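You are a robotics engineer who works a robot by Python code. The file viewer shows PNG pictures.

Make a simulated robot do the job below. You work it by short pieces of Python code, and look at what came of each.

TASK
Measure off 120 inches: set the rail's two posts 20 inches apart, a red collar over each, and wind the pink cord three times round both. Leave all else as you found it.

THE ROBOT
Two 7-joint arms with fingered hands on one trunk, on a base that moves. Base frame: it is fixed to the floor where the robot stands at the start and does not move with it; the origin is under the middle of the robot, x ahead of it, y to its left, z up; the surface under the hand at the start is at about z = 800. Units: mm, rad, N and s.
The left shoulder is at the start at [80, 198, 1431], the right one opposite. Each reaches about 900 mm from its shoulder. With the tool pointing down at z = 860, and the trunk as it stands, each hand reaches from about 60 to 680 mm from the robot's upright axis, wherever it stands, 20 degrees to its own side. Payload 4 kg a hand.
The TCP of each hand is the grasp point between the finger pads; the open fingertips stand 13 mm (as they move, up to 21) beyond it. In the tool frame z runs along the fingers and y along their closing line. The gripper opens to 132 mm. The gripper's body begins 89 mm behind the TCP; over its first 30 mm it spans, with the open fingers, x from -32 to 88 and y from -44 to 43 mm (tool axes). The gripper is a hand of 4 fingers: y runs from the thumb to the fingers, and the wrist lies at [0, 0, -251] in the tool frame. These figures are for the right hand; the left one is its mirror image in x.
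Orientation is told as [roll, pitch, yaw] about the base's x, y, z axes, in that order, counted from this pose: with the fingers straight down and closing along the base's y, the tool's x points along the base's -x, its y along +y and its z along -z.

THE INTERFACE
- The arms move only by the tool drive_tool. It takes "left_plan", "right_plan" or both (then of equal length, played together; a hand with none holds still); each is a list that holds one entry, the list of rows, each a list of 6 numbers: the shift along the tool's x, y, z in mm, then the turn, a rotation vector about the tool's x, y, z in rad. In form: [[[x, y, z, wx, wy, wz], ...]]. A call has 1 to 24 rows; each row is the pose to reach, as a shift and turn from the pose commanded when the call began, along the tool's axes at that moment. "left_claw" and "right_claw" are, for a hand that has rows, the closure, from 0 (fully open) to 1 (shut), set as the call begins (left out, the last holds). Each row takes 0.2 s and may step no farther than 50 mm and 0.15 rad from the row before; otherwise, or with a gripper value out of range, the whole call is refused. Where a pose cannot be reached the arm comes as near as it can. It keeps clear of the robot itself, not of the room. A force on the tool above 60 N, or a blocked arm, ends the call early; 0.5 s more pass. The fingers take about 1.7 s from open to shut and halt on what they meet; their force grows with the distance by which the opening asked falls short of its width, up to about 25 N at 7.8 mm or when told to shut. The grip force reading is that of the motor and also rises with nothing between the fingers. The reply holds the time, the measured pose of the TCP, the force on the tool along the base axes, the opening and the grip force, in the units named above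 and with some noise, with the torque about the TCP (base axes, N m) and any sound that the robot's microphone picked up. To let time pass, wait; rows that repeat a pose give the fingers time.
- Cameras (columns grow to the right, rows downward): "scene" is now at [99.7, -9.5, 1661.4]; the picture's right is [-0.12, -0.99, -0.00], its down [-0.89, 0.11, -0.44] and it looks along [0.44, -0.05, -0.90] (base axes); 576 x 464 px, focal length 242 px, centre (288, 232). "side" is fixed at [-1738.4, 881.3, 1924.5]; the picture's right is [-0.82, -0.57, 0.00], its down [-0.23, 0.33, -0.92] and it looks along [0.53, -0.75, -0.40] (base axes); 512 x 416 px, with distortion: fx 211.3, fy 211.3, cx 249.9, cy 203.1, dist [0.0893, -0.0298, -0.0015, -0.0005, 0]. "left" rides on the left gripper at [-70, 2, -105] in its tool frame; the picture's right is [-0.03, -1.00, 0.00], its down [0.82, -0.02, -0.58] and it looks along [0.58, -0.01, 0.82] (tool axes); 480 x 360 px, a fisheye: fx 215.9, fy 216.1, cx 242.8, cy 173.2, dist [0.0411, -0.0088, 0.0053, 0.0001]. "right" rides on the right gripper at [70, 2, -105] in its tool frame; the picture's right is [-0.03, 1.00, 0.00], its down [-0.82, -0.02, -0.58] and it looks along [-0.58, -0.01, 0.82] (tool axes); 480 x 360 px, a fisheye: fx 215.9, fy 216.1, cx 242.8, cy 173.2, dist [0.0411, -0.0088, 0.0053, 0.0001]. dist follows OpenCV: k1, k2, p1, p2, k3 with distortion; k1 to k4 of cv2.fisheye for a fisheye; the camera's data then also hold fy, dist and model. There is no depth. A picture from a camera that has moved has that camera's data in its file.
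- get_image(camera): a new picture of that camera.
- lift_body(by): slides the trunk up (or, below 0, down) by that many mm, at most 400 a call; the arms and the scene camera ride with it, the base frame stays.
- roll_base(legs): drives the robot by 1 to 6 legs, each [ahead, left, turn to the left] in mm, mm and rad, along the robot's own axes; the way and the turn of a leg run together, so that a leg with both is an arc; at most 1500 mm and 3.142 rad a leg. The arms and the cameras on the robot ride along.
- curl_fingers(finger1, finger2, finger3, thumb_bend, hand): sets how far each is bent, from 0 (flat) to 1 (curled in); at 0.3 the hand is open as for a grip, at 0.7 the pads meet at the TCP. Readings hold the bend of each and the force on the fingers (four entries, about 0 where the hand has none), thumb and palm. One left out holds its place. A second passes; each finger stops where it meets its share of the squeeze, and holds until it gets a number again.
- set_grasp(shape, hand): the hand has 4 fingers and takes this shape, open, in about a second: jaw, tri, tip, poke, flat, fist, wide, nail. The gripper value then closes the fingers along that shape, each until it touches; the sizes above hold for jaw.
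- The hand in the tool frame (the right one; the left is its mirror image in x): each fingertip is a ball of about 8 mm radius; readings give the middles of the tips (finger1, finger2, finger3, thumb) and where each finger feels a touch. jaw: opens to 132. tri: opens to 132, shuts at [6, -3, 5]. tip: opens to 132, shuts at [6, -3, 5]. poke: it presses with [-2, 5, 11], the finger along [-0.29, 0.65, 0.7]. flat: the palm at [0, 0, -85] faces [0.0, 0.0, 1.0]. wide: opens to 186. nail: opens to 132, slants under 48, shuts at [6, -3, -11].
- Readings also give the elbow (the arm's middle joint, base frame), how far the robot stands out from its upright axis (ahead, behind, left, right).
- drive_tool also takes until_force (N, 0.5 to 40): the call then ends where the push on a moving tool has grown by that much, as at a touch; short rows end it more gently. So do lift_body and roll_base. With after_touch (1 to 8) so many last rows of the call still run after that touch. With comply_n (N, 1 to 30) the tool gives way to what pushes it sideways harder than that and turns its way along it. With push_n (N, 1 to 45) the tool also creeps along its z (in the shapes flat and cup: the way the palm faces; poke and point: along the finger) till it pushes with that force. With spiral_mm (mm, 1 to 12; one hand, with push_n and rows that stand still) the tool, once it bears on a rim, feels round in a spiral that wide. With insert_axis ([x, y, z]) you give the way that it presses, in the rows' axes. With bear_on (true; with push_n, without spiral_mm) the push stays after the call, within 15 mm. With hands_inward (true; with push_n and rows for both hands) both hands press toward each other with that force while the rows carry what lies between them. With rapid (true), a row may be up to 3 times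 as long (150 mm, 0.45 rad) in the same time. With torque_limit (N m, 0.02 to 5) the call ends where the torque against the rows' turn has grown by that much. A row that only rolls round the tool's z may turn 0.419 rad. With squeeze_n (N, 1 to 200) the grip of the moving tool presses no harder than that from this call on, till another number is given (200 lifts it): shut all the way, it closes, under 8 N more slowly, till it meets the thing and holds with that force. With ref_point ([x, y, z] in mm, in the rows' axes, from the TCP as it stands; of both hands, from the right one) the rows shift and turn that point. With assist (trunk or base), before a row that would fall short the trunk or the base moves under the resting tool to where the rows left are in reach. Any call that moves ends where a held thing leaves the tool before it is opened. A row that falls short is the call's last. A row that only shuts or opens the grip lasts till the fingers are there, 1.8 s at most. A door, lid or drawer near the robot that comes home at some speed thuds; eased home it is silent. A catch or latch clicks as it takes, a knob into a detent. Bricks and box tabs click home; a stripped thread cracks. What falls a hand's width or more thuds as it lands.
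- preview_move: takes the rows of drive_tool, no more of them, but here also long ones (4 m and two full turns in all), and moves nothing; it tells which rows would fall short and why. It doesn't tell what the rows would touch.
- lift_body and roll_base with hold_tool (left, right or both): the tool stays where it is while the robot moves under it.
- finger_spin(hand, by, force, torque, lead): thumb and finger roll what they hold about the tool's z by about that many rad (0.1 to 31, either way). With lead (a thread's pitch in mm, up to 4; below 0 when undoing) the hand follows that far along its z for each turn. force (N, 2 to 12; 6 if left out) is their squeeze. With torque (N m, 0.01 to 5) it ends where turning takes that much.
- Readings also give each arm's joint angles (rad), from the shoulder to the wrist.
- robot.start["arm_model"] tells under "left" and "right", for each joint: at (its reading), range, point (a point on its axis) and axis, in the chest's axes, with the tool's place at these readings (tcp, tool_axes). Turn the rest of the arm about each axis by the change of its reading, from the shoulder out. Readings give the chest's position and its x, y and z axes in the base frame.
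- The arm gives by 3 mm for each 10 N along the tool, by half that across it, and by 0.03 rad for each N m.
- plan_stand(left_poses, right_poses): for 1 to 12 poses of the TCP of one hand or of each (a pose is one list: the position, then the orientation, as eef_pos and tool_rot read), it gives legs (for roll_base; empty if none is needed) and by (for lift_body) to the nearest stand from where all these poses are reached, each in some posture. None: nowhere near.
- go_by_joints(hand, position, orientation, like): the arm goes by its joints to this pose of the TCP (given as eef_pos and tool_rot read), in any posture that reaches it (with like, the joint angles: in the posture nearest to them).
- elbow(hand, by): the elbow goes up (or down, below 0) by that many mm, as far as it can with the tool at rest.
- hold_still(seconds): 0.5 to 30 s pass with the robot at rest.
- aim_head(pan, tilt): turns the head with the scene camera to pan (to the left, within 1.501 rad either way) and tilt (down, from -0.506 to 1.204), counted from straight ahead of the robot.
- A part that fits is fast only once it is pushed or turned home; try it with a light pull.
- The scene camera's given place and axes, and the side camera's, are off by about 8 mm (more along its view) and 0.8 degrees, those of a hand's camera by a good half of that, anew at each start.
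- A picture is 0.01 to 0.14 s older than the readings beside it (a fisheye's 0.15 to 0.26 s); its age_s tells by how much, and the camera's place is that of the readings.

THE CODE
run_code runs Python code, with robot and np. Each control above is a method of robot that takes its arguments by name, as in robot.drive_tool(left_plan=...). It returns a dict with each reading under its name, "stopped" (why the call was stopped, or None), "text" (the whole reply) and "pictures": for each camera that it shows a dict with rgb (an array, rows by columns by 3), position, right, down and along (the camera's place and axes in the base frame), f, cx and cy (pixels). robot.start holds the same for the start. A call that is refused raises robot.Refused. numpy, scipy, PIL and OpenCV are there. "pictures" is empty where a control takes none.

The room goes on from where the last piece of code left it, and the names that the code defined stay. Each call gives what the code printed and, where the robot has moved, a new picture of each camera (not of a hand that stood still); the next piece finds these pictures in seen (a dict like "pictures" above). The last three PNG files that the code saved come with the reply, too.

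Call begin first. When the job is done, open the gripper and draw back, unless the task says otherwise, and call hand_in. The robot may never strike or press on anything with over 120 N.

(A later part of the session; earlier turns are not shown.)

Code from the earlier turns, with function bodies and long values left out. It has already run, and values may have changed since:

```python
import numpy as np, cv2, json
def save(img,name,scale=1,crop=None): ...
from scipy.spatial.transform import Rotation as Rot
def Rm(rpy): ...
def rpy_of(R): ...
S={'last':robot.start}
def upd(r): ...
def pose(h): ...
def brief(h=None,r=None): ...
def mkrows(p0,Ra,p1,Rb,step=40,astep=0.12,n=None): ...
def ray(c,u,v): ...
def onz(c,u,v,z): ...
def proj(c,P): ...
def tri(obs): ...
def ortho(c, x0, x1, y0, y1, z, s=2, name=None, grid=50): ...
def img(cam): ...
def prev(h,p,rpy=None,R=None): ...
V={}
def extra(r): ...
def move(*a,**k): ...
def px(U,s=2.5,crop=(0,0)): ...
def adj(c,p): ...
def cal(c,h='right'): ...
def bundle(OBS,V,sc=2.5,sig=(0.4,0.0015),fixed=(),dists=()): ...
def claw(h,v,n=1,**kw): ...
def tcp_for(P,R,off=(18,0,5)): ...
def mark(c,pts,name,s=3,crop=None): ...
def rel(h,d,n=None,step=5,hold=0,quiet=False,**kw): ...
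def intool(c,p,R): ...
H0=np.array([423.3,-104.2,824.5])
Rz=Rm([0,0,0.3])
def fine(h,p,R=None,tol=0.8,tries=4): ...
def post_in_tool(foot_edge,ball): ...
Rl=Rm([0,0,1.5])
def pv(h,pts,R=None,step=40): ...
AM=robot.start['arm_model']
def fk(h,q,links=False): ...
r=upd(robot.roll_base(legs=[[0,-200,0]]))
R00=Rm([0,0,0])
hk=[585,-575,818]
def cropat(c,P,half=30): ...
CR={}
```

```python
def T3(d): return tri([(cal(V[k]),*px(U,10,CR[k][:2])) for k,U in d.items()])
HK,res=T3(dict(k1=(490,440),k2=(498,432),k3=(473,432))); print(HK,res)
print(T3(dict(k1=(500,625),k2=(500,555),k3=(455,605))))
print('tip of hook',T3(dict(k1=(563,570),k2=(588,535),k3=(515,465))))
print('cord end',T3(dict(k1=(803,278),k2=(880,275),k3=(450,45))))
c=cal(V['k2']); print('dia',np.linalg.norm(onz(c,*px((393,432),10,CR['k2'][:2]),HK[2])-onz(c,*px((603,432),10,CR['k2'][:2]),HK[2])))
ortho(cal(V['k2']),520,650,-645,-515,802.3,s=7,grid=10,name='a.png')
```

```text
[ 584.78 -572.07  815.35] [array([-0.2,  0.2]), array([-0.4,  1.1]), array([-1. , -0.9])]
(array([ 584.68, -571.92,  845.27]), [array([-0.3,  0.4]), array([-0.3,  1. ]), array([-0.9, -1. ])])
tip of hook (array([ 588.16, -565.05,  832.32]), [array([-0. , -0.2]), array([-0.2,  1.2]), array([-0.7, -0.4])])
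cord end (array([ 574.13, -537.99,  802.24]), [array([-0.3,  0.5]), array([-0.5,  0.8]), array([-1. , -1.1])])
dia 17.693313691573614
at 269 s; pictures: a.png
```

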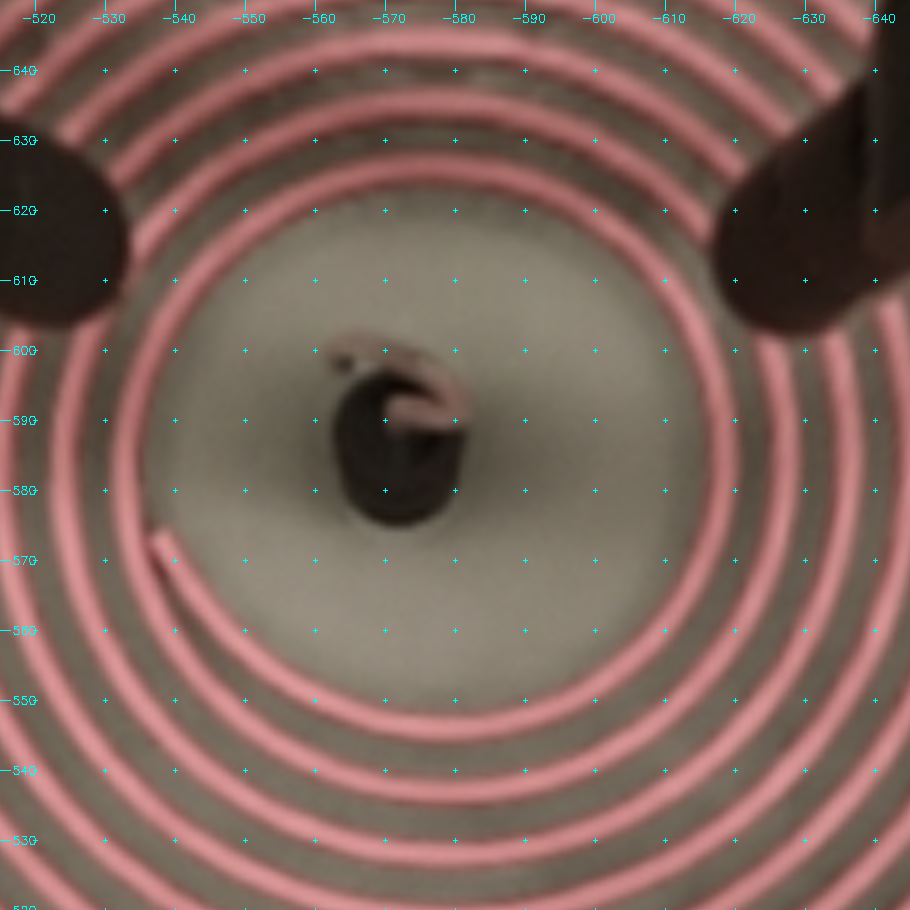

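```python
Rk=Rm([0,-0.22,0]); HK0=np.array([584.8,-572.0,800.3])
move('right',[585,-570,890],R=R00)
move('right',tcp_for(HK0+[0,0,70],Rk,(18,0,5)),R=Rk,claw=0.77,hold=3)
T=tcp_for(HK0+[0,0,22],Rk,(18,0,5)); move('right',T,R=Rk,step=10,hold=2); fine('right',T,tol=1.0,tries=3)
V['k4']=img('right'); mark(cal(V['k4']),[HK0+[0,0,16],HK0],'a.png',8,(180,70,300,200))
rel('right',[0,0,-15],step=1.5,until_force=2.5)
V['k5']=img('right'); mark(cal(V['k5']),[HK0+[0,0,16],HK0],'b.png',8,(180,70,300,200))
```

```text
right pos [584.4, -570.8, 890.1] rot [-0.002, 0.006, 0.002] F [-0.3, -0.4, 1.0] T [-0.01, -0.06, 0.01] w 50.5 gf 0.0 stop None t 271.7
right pos [601.7, -571.3, 878.4] rot [0.0, -0.223, 0.002] F [-0.3, 0.1, -0.5] T [0.0, 0.01, 0.01] w 28.8 gf 0.0 stop None t 273.1
right pos [599.9, -570.8, 831.6] rot [0.0, -0.223, 0.002] F [-0.4, -0.3, 0.6] T [-0.03, 0.0, 0.01] w 28.9 gf 0.0 stop None t 274.6
right pos [601.8, -572.6, 831.4] rot [0.0, -0.223, 0.002] F [-0.7, -0.1, -0.1] T [0.0, 0.0, 0.01] w 28.9 gf 0.1 stop None t 276.1
right pos [603.1, -574.0, 819.6] rot [0.0, -0.223, 0.002] F [-0.3, 0.0, 0.6] T [-0.03, 0.04, -0.01] w 31.5 gf 0.0 stop stopped in row 10 (right hand): the force on the tool changed by as much as was asked; the commanded pose now lies on the row's line, as far along as the tool got t 278.9
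   ff [0.1, 0.0, 0.0, 0.0, 0.0, 0.1] None None
   !! stopped in row 10 (right hand): the force on the tool changed by as much as was asked; the commanded pose now lies on the row's line, as far along as the tool got
at 279 s; pictures: scene, right, side, a.png, b.png
```

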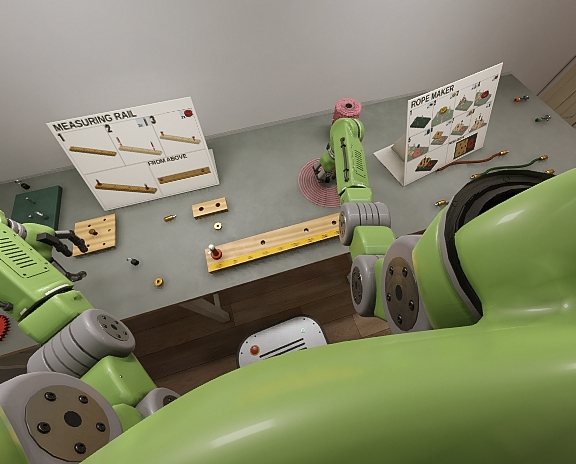

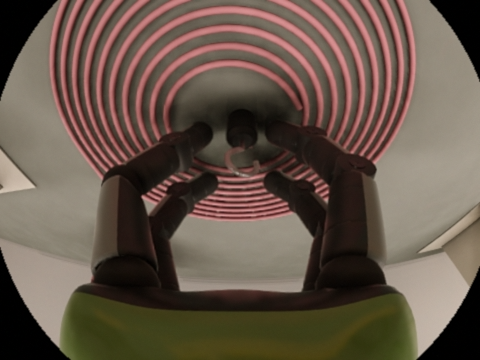

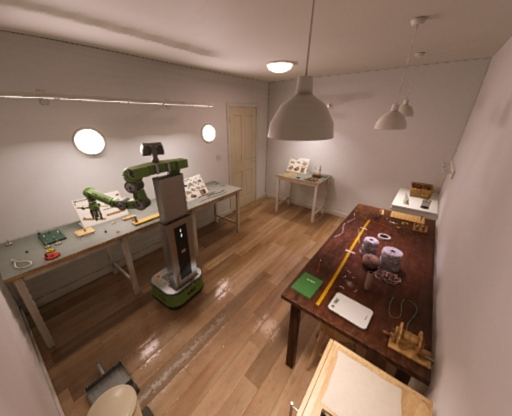

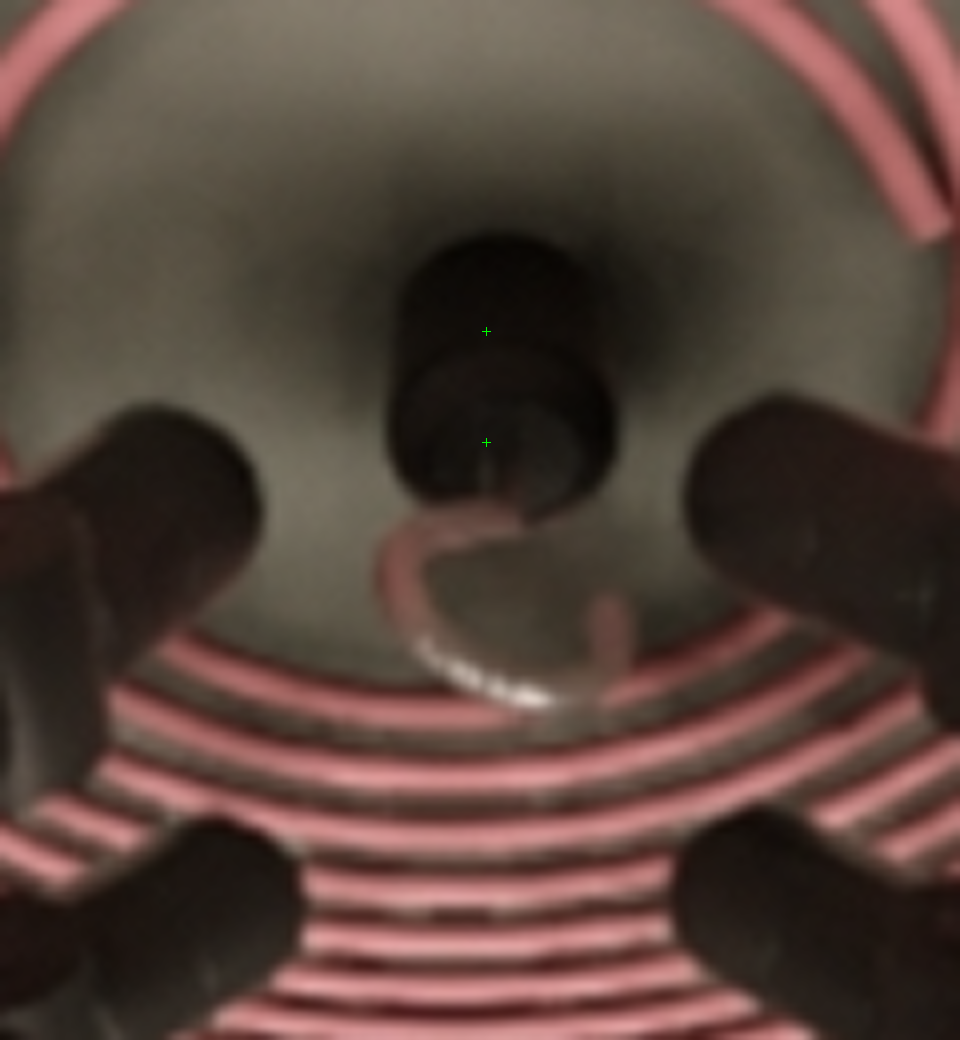

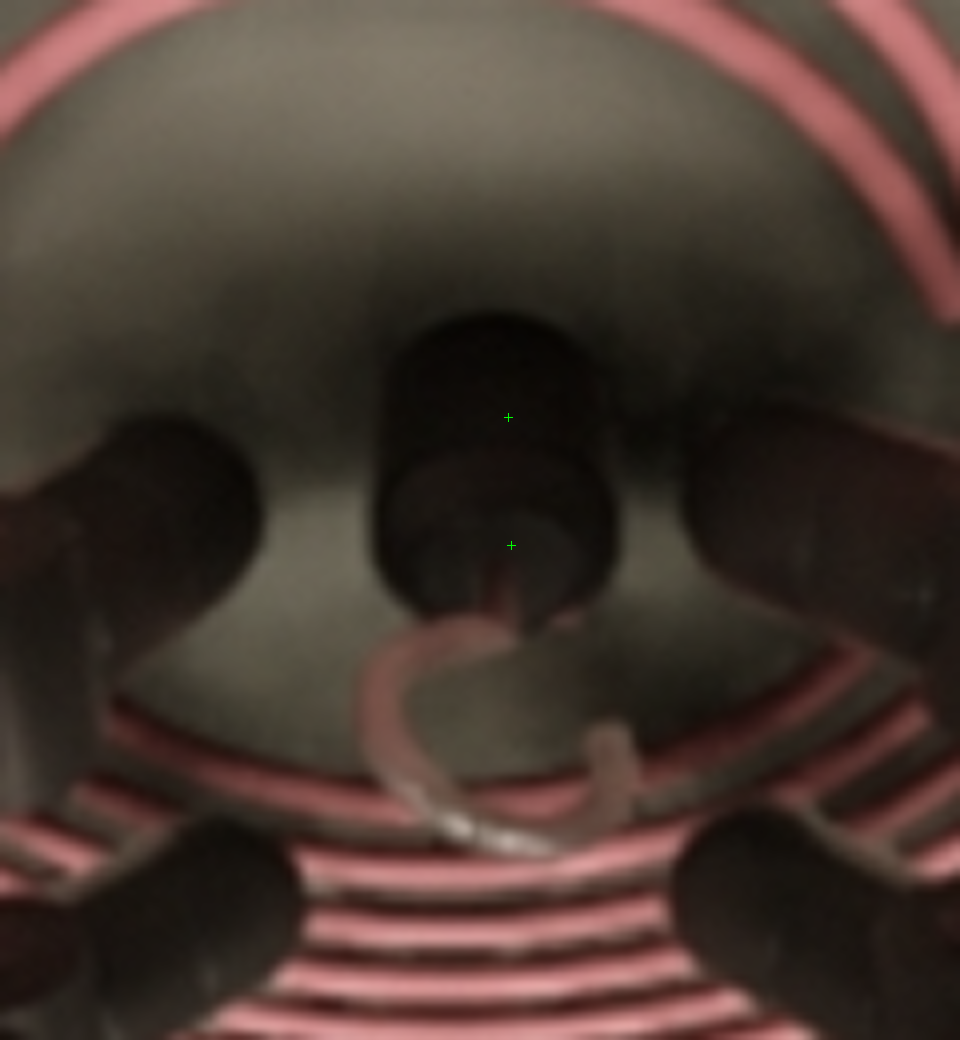

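```python
rel('right',[-1.5,1.8,0.3],hold=2)
r=claw('right',1.0,10,squeeze_n=7); print(r['right_finger forces'],r.get('right_touch'),r['right_fingertips']); brief('right')
PK=pose('right')
V['k6']=img('right'); save(V['k6'],'a.png',8,(180,70,300,200))
rel('right',[0,0,15],step=2,until_force=3,hold=2)
V['k7']=img('right'); save(V['k7'],'b.png',8,(180,70,300,200))
```

```text
right pos [600.4, -572.5, 819.8] rot [0.0, -0.223, 0.002] F [0.2, -0.2, -0.7] T [0.03, -0.01, 0.02] w 31.5 gf 0.2 stop None t 279.5
   ff [0.0, 0.0, 0.0, 0.0, 0.0, 0.0] None [-0.23, 0.04, -0.12]
[7.0, 0.0, 0.1, 0.0, 6.8, 0.0] [[19.0, 9.0, 5.4], None, None, [19.1, -8.4, 4.9]] [[17.5, 13.8, 5.6], [-18.3, 5.5, 4.1], [-18.3, -4.7, 4.2], [17.6, -14.8, 5.9]]
right pos [600.5, -572.7, 819.9] rot [0.0, -0.223, 0.002] F [1.0, 0.2, 0.4] T [0.01, 0.0, 0.01] w 8.7 gf 6.5 stop None t 282.3
right pos [602.6, -570.3, 834.4] rot [0.0, -0.223, -0.006] F [0.4, -0.4, -0.5] T [0.0, 0.03, 0.05] w 8.7 gf 7.2 stop None t 284.5
   ff [6.7, 0.0, 0.1, 0.0, 6.8, 0.0] [[18.8, 8.8, 4.9], None, None, [18.9, -9.4, 4.7]] [0.24, -0.16, 0.12]
at 285 s; pictures: scene, right, side, a.png, b.png
```

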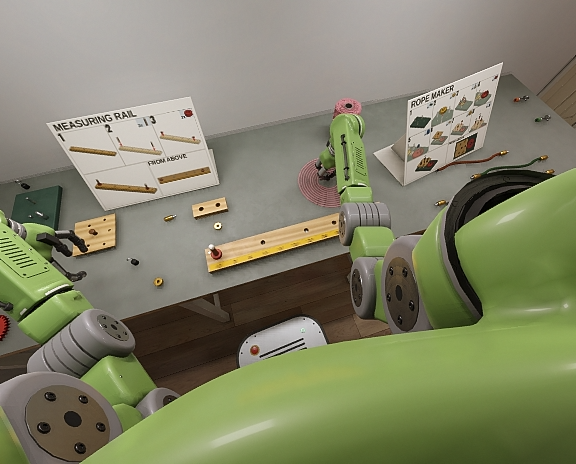

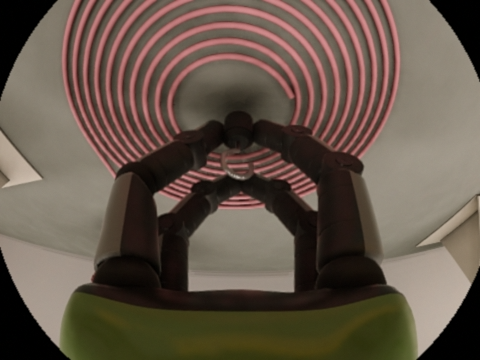

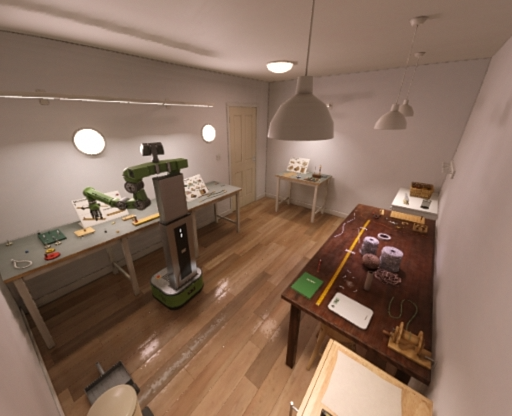

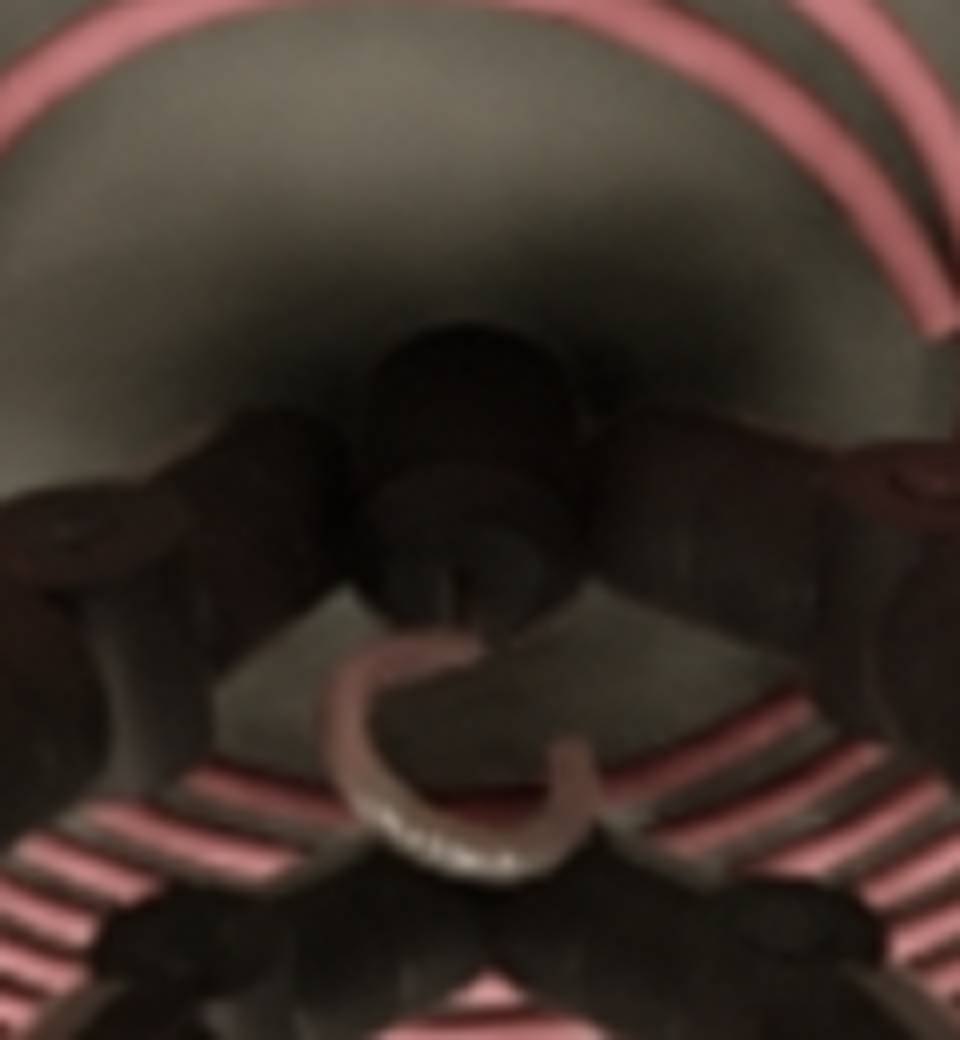

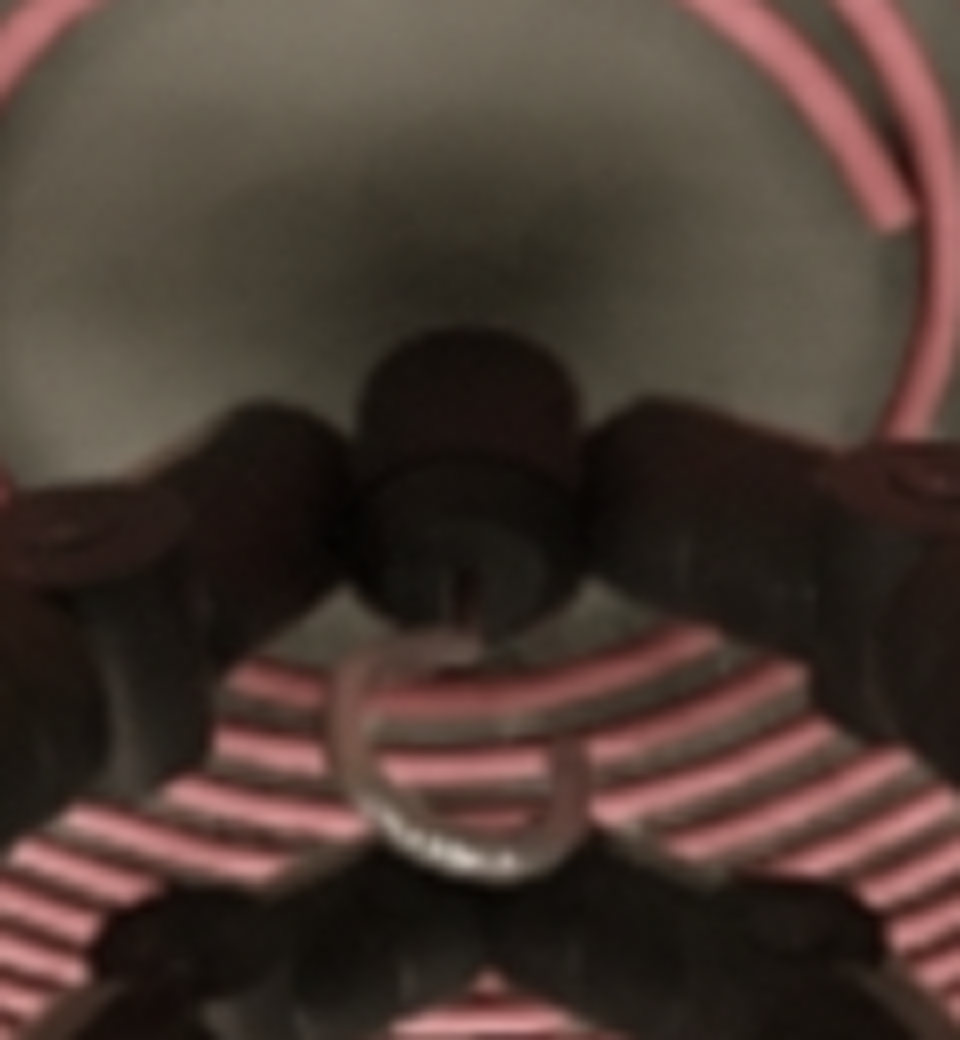

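```python
ok=pv('right',[[602,-570,870],[655,-320,870],[655,-320,818]],Rk)
assert ok
move('right',[602,-570,870],R=Rk,step=15)
move('right',[655,-320,860],R=Rk,step=25,hold=1)
move('right',[655,-320,828],R=Rk,step=10,hold=2)
V['k8']=img('right'); save(V['k8'],'a.png',8,(180,70,300,200))
rel('right',[0,0,-12],step=1,until_force=2)
PK2=pose('right')
```

```text
every row is in reach
right pos [599.8, -571.7, 872.5] rot [0.0, -0.223, 0.001] F [-1.0, 0.1, 0.0] T [0.02, 0.04, 0.01] w 8.3 gf 7.1 stop None t 285.5
right pos [655.3, -319.7, 857.7] rot [0.0, -0.223, 0.003] F [0.1, -0.5, 0.5] T [0.01, -0.02, 0.01] w 8.2 gf 7.0 stop None t 288.9
right pos [654.1, -318.7, 827.6] rot [0.002, -0.211, 0.002] F [0.4, -0.4, 0.3] T [-0.03, -0.01, 0.02] w 8.2 gf 6.8 stop None t 290.0
right pos [654.7, -318.6, 820.2] rot [0.002, -0.211, 0.002] F [0.2, -0.9, 0.1] T [0.0, -0.02, -0.01] w 8.2 gf 7.2 stop stopped in row 11 (right hand): the force on the tool changed by as much as was asked; the commanded pose now lies on the row's line, as far along as the tool got t 292.8
   ff [7.5, 0.0, 0.1, 0.0, 7.3, 0.1] [[18.9, 9.6, 5.2], None, None, [19.2, -9.5, 5.2]] None
   !! stopped in row 11 (right hand): the force on the tool changed by as much as was asked; the commanded pose now lies on the row's line, as far along as the tool got
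at 293 s; pictures: scene, right, side, a.png
```

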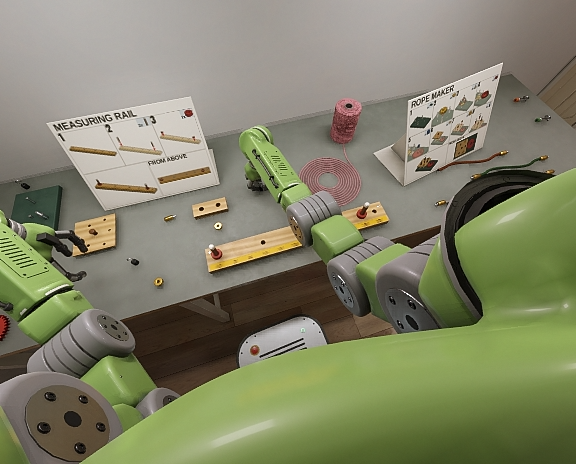

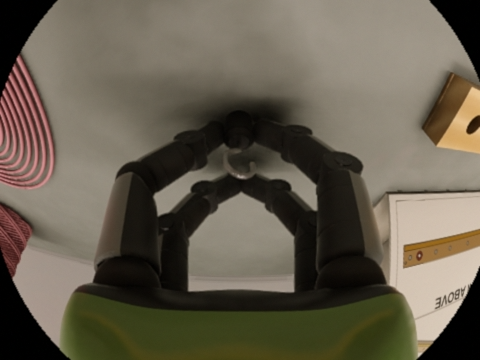

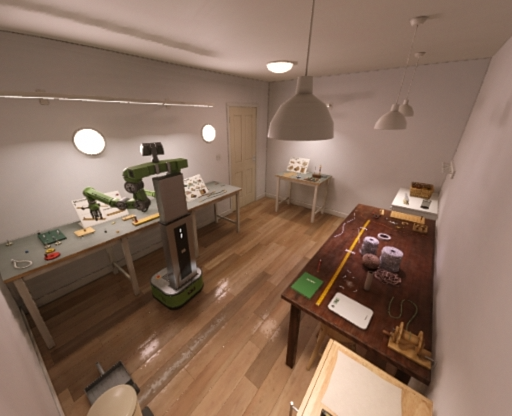

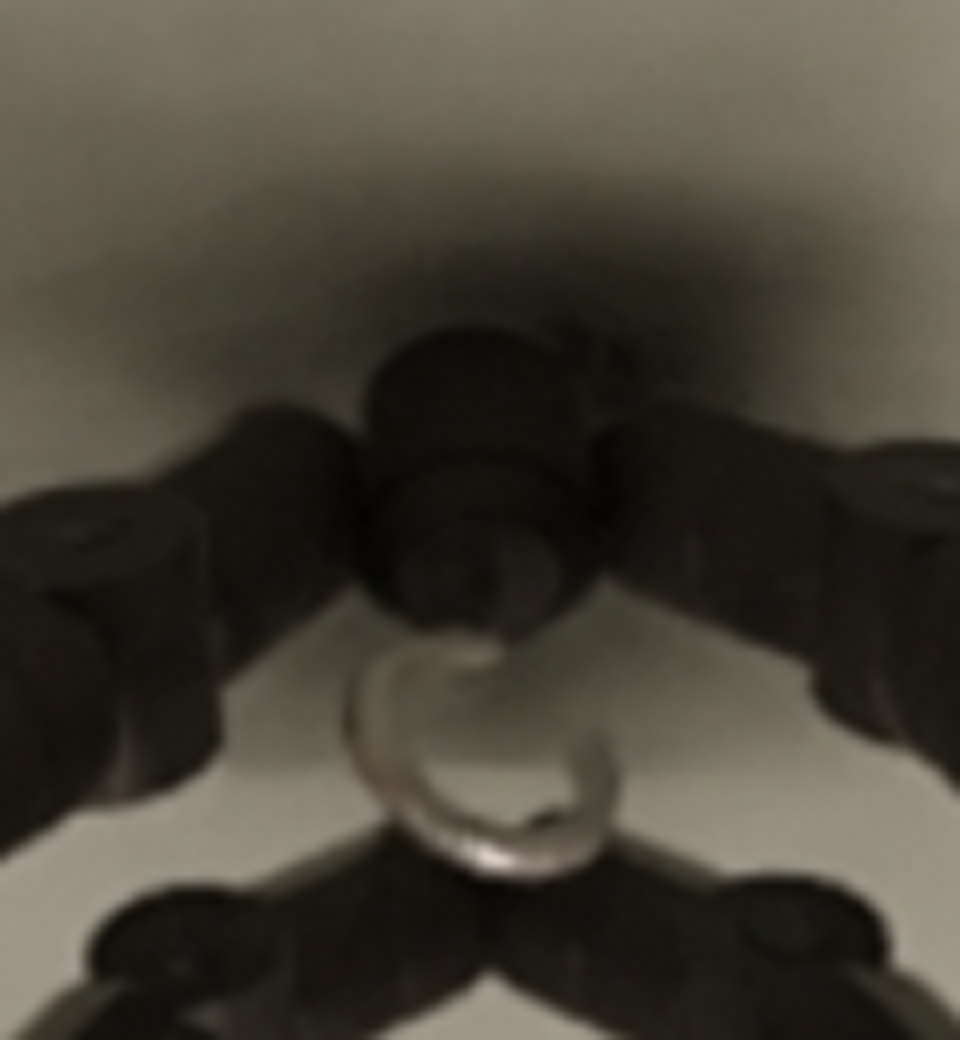

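```python
claw('right',0.72,2)
rel('right',[0,0,65],step=10,hold=2)
V['k9']=img('right'); HK1=PK2[0]+PK2[1]@np.array([19,0,5]); HK1[2]=800.3; print(HK1)
mark(cal(V['k9']),[HK1+[0,0,16]],'a.png',8,(180,20,300,150))
move('right',[580,-560,860],R=R00,hold=3)
V['e1']=img('right'); ortho(cal(V['e1']),520,650,-645,-515,802.3,s=7,grid=10,name='b.png')
```

```text
right pos [655.0, -319.4, 884.7] rot [0.002, -0.213, 0.002] F [0.5, 0.3, 0.3] T [-0.04, -0.01, -0.03] w 37.2 gf 0.1 stop None t 296.2
   ff [0.0, 0.0, 0.0, 0.0, 0.1, 0.1] None [-0.39, 0.09, -0.1]
[ 637.17 -318.63  800.3 ]
right pos [577.4, -565.7, 861.9] rot [-0.004, 0.0, -0.006] F [-0.2, 0.1, -0.2] T [0.01, 0.02, -0.02] w 37.2 gf 0.2 stop None t 298.3
at 298 s; pictures: scene, right, side, a.png, b.png
```

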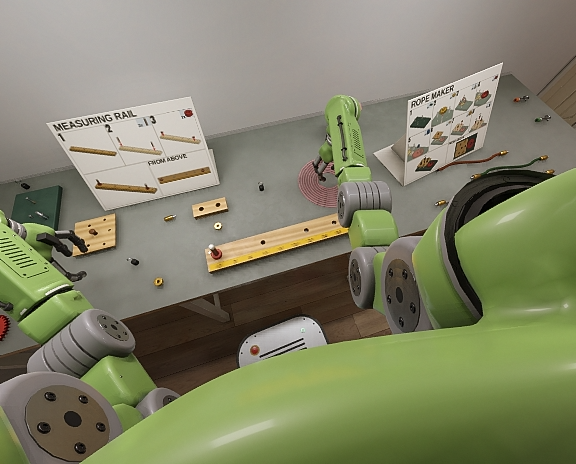

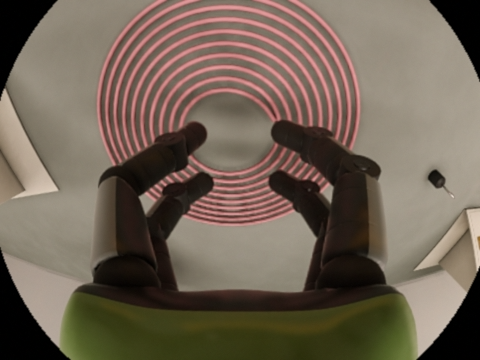

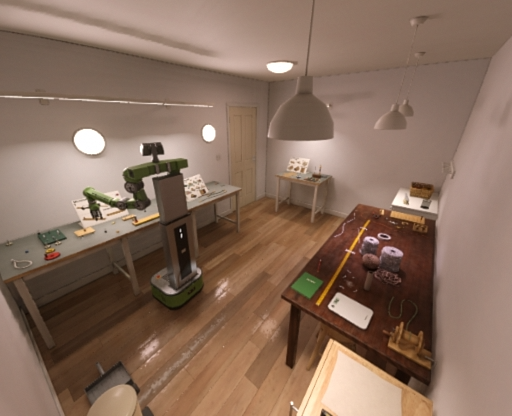

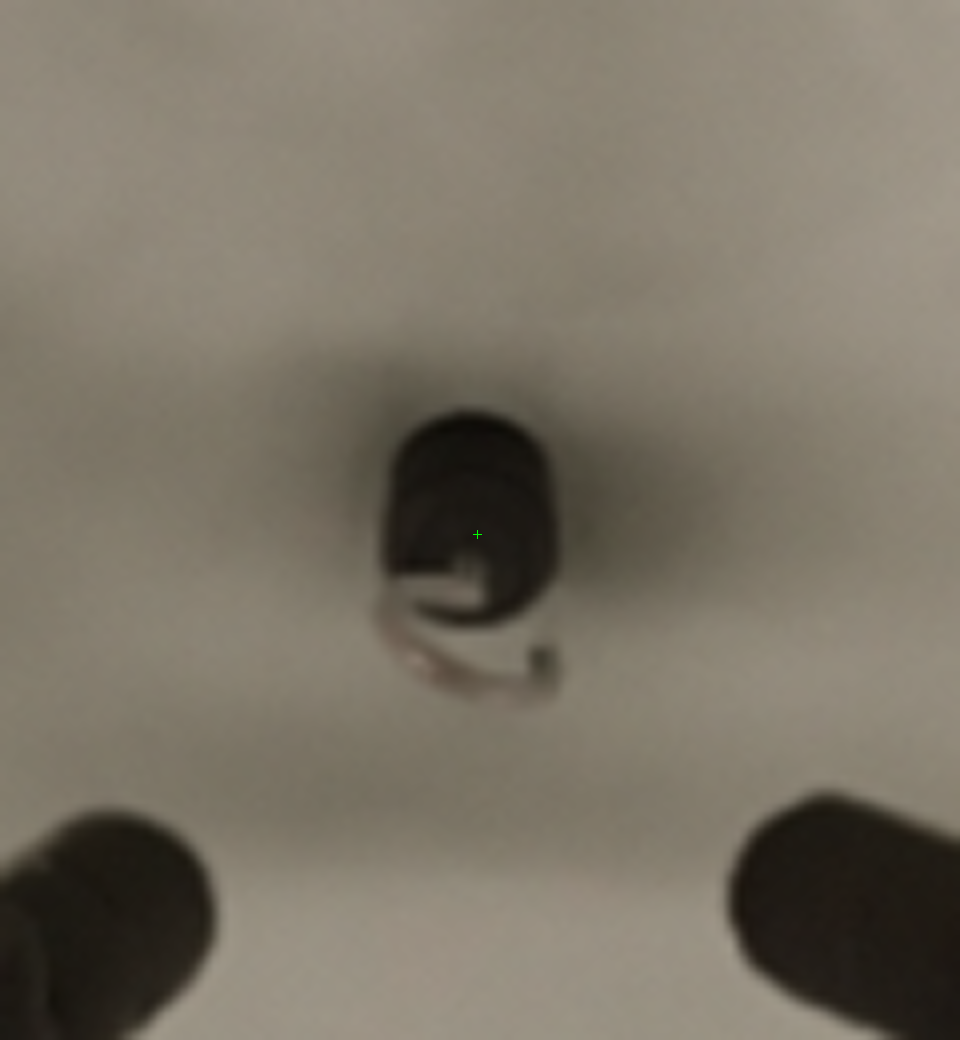

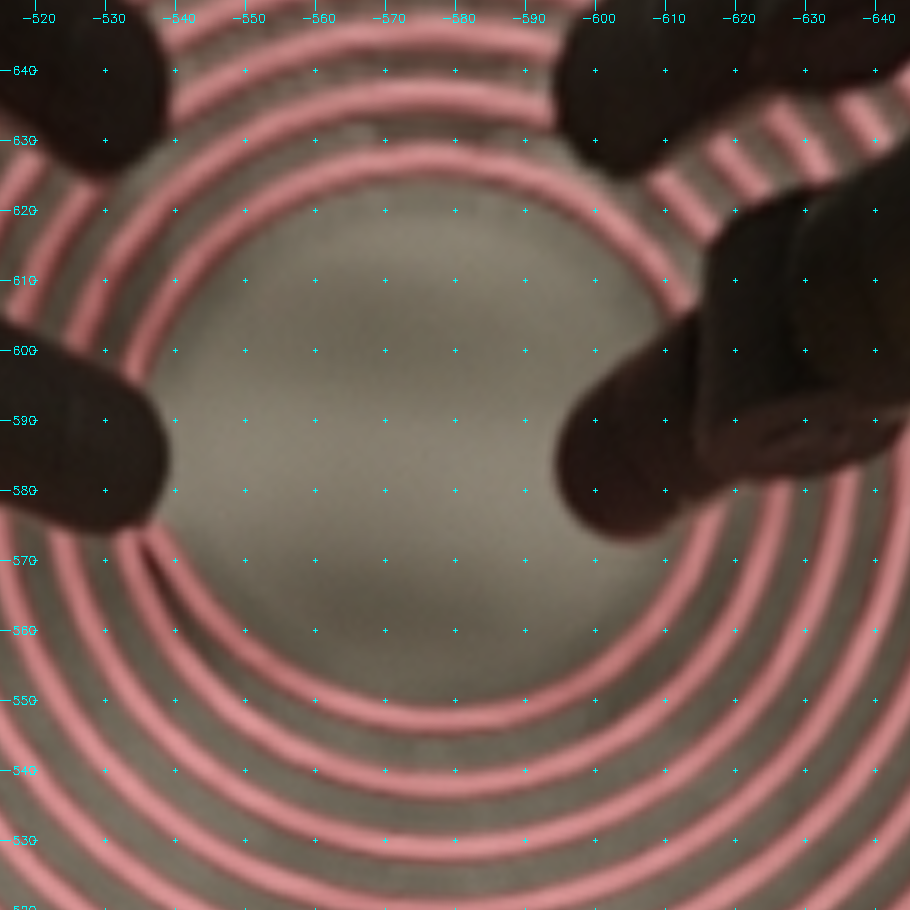

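```python
psi=1.08; Rc=Rm([0,-0.22,psi]); nrm=Rc[:,1]; Q=np.array([551.5,-560,800.3]); print(nrm)
Pc=Q-11.0*nrm
T=tcp_for(Pc+[0,0,30],Rc,(18,0,5))
move('right',T+[0,0,15],R=Rc,claw=0.875,hold=2); print(S['last']['right_fingertips'],S['last']['right_joint angles'])
T=tcp_for(Pc+[0,0,20],Rc,(18,0,5)); move('right',T,R=Rc,step=8,hold=2); fine('right',T,tol=1.0,tries=3)
def tips(h='right'):
    p,R=pose(h); return np.array([p+R@np.array(t) for t in S['last'][h+'_fingertips']])
def look(name,h='right',pts=(),s=8,crop=(180,60,300,190)):
    c=img(h); V[name]=c; mark(cal(c,h),list(pts),name[0]+'.png',s,crop); return c
tp=tips(); print(tp)
look('a1',pts=[Q+[0,0,2],[*tp[0][:2],802.3],[*tp[3][:2],802.3]])
```

```text
[-0.88  0.47  0.  ]
right pos [569.3, -544.2, 852.6] rot [0.002, -0.219, 1.08] F [0.4, 0.3, 0.8] T [-0.02, -0.02, -0.03] w 16.9 gf 0.0 stop None t 301.4
[[17.3, 15.9, 5.3], [-17.4, 15.1, 5.3], [-18.0, -16.1, 5.1], [17.6, -15.7, 5.4]] [0.41, 0.269, 0.698, 0.707, 0.899, -2.032, -2.358]
right pos [568.7, -552.6, 829.0] rot [0.002, -0.219, 1.08] F [-0.1, 0.3, -0.7] T [0.02, 0.0, -0.02] w 16.9 gf 0.0 stop None t 302.7
right pos [568.0, -551.2, 827.8] rot [0.002, -0.219, 1.08] F [-0.7, 0.8, 0.1] T [0.01, 0.02, 0.0] w 16.9 gf 0.1 stop None t 305.9
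[[ 546.55 -557.58  818.9 ]
 [ 563.22 -528.09  826.44]
 [ 591.   -542.3   826.7 ]
 [ 574.3  -572.71  818.67]]
at 306 s; pictures: scene, right, side, a.png
```

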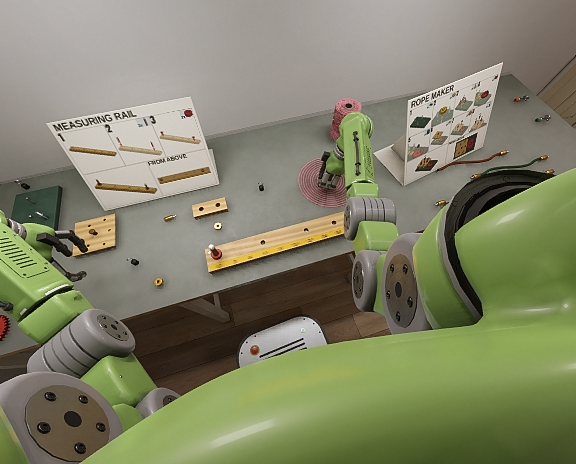

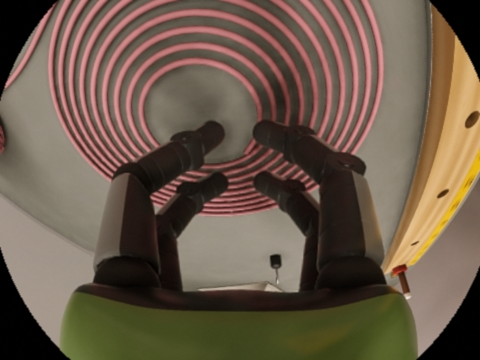

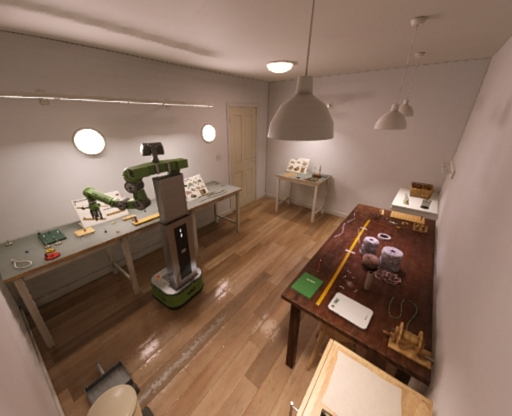

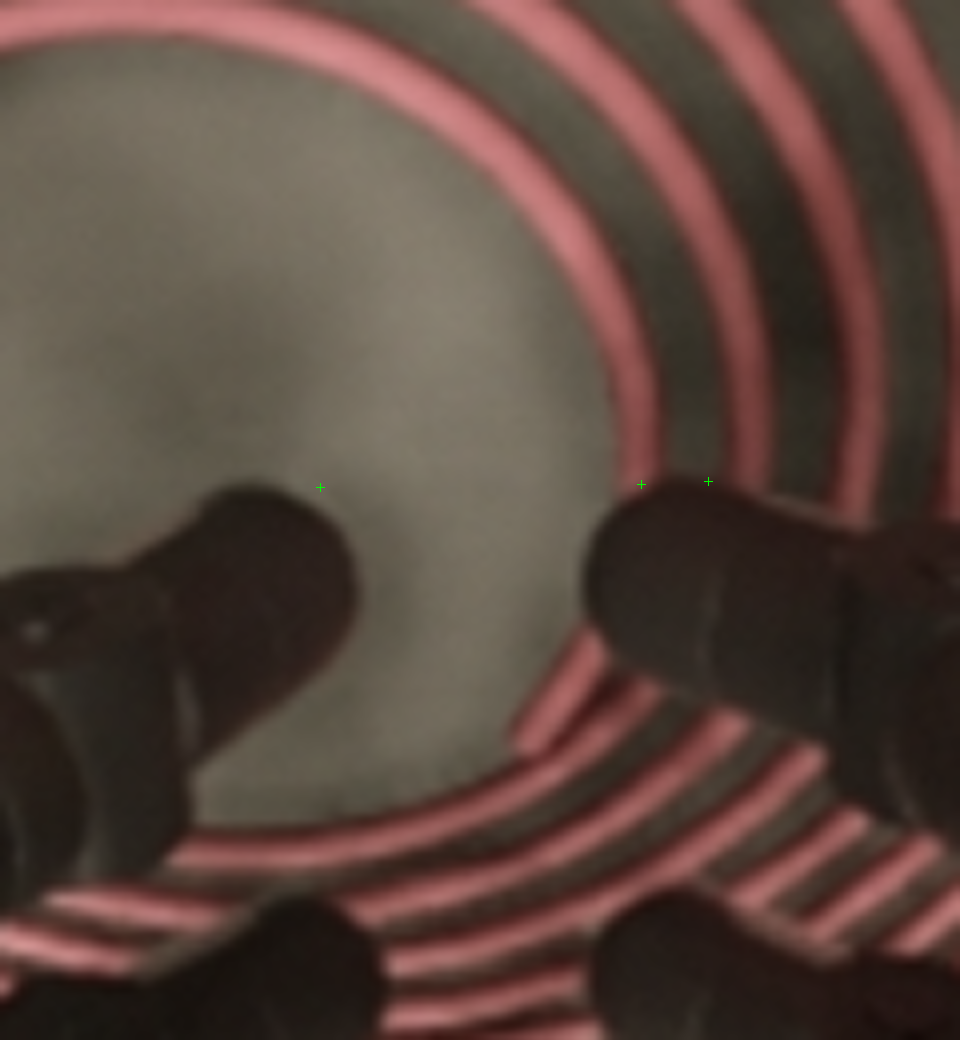

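```python
rel('right',-1.6*nrm,hold=1)
r=rel('right',[0,0,-12],step=1,until_force=2)
tp=tips(); print(tp)
look('a2',pts=[Q+[0,0,2]])
```

```text
right pos [570.1, -552.6, 829.3] rot [0.002, -0.219, 1.08] F [1.0, -0.2, -1.0] T [-0.02, 0.03, -0.03] w 16.9 gf 0.1 stop None t 306.4
   ff [0.1, 0.0, 0.0, 0.0, 0.1, 0.0] None None
right pos [571.1, -552.7, 822.1] rot [0.002, -0.217, 1.08] F [0.3, 0.1, 1.3] T [0.01, 0.02, 0.02] w 16.6 gf 0.0 stop stopped in row 10 (right hand): the force on the tool changed by as much as was asked; the commanded pose now lies on the row's line, as far along as the tool got t 308.9
   ff [0.0, 0.0, 0.0, 0.1, 0.1, 0.0] None None
   !! stopped in row 10 (right hand): the force on the tool changed by as much as was asked; the commanded pose now lies on the row's line, as far along as the tool got
[[ 549.64 -559.1   813.23]
 [ 566.32 -529.59  820.7 ]
 [ 594.1  -543.81  820.96]
 [ 577.39 -574.22  813.01]]
at 309 s; pictures: scene, right, side, a.png
```

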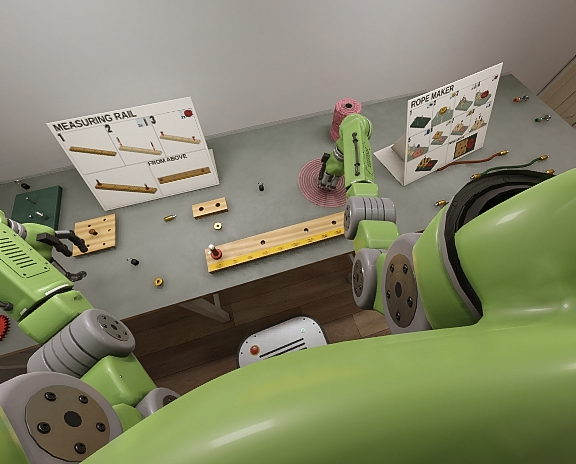

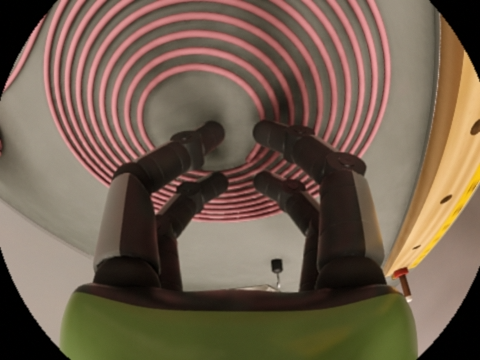

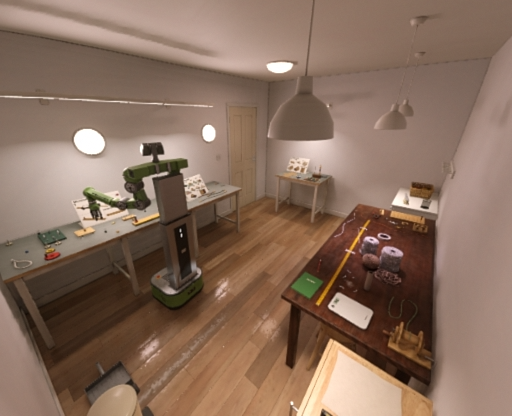

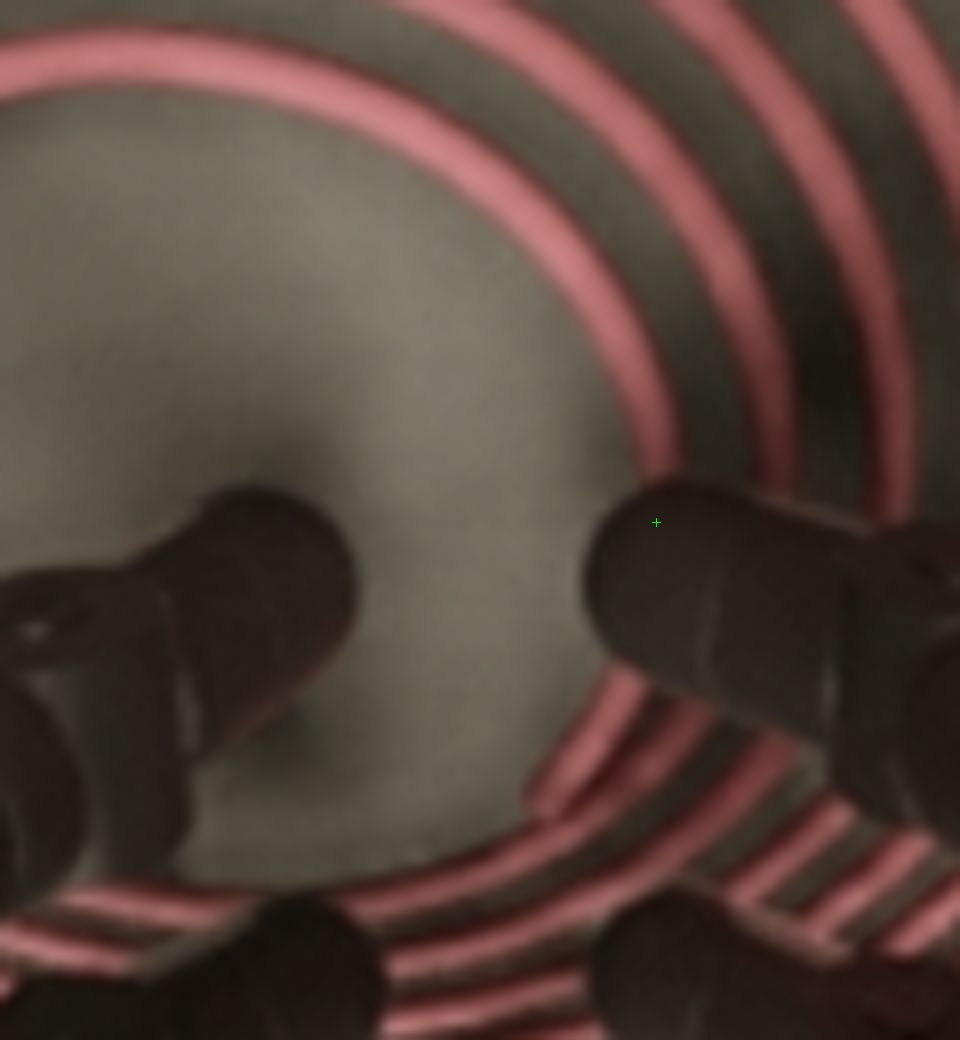

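```python
r=rel('right',[0,0,-1.2],hold=1)
r=rel('right',-10*nrm+[0,0,-0.5],step=2,hold=1)
tp=tips(); print(tp)
look('a3',pts=[Q+[0,0,2]])
```

```text
right pos [570.8, -552.4, 820.6] rot [0.002, -0.217, 1.08] F [-0.5, -2.7, 3.0] T [-0.08, 0.08, 0.01] w 17.4 gf 0.0 stop None t 309.6
   ff [0.0, 0.0, 0.0, 0.0, 0.0, 0.0] None None
right pos [578.5, -556.3, 821.6] rot [0.004, -0.217, 1.079] F [-2.2, 1.4, 7.2] T [-0.05, 0.19, -0.02] w 17.1 gf 0.0 stop None t 311.1
   ff [0.1, 0.0, 0.1, 0.0, 0.0, 0.0] None None
[[ 556.79 -563.33  812.61]
 [ 573.73 -533.19  820.23]
 [ 601.5  -547.42  820.43]
 [ 584.76 -577.82  812.48]]
at 311 s; pictures: scene, right, side, a.png
```

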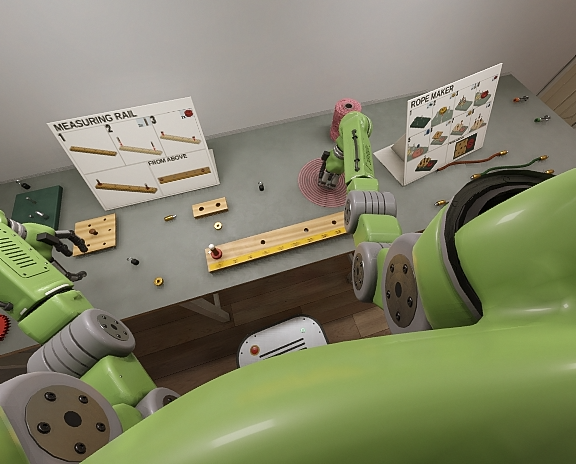

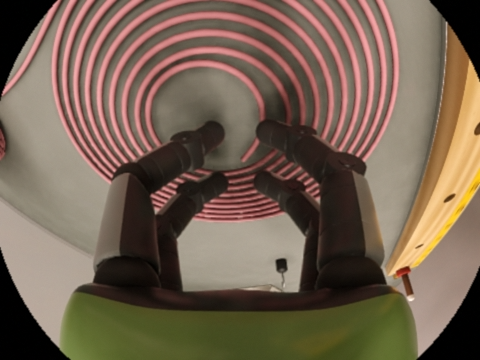

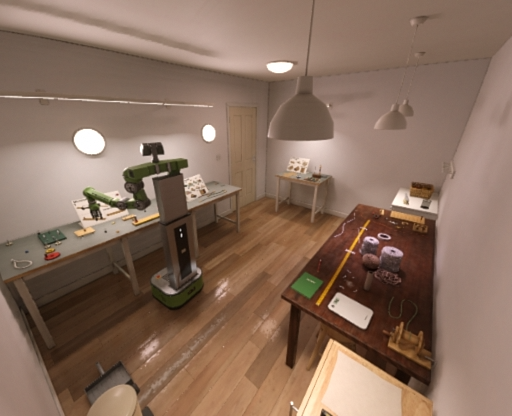

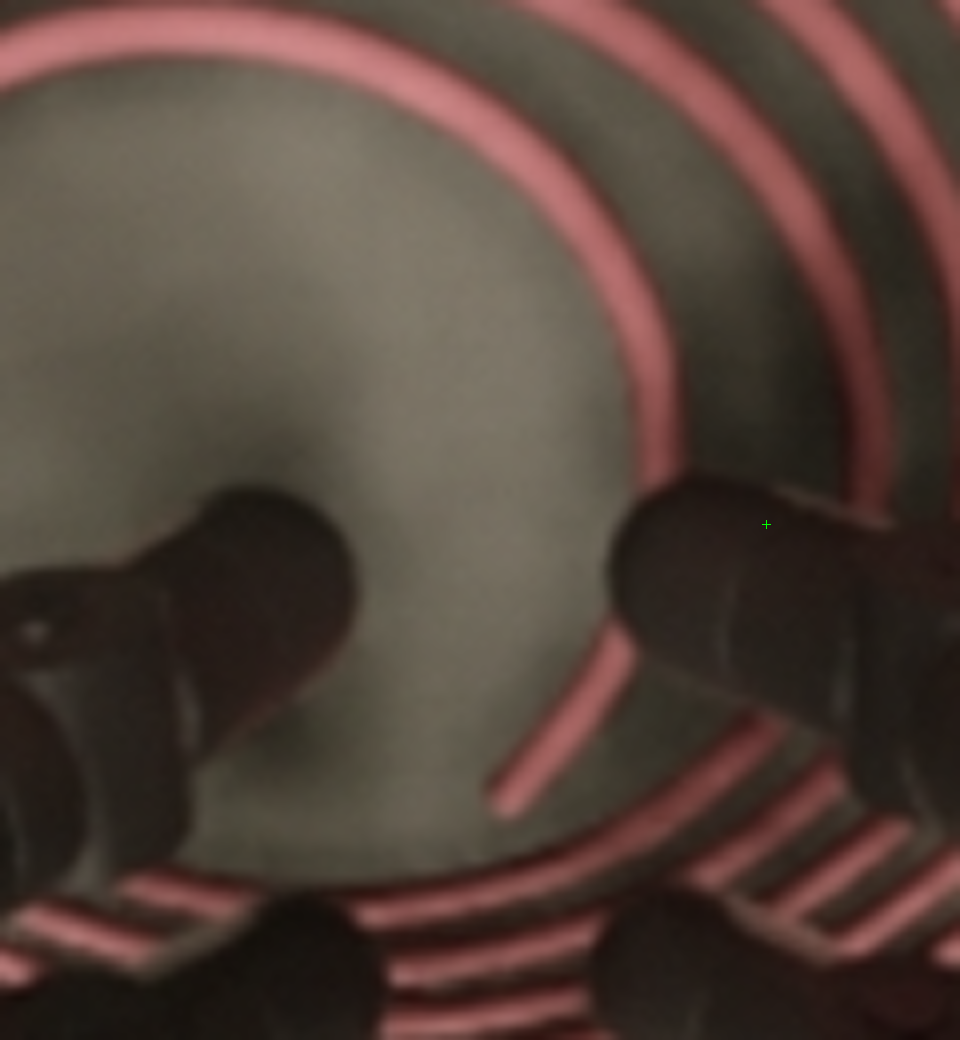

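```python
r=rel('right',-13*nrm+[0,0,0.7],step=2,hold=1)
r=rel('right',[0,0,22],step=5,hold=1)
claw('right',0.6,1)
V['e2']=img('right'); ortho(cal(V['e2']),520,650,-645,-515,802.3,s=7,grid=10,name='b.png')
```

```text
right pos [590.6, -563.0, 821.6] rot [0.002, -0.219, 1.079] F [-2.1, -0.3, 3.2] T [-0.05, 0.11, -0.02] w 17.0 gf 0.0 stop None t 312.8
   ff [0.0, 0.0, 0.0, 0.0, 0.1, 0.0] None None
right pos [591.0, -563.4, 843.3] rot [-0.001, -0.221, 1.081] F [0.4, 0.1, -0.2] T [0.01, 0.02, -0.03] w 17.0 gf 0.1 stop None t 314.1
   ff [0.0, 0.0, 0.0, 0.0, 0.0, 0.0] None None
at 315 s; pictures: scene, right, side, b.png
```

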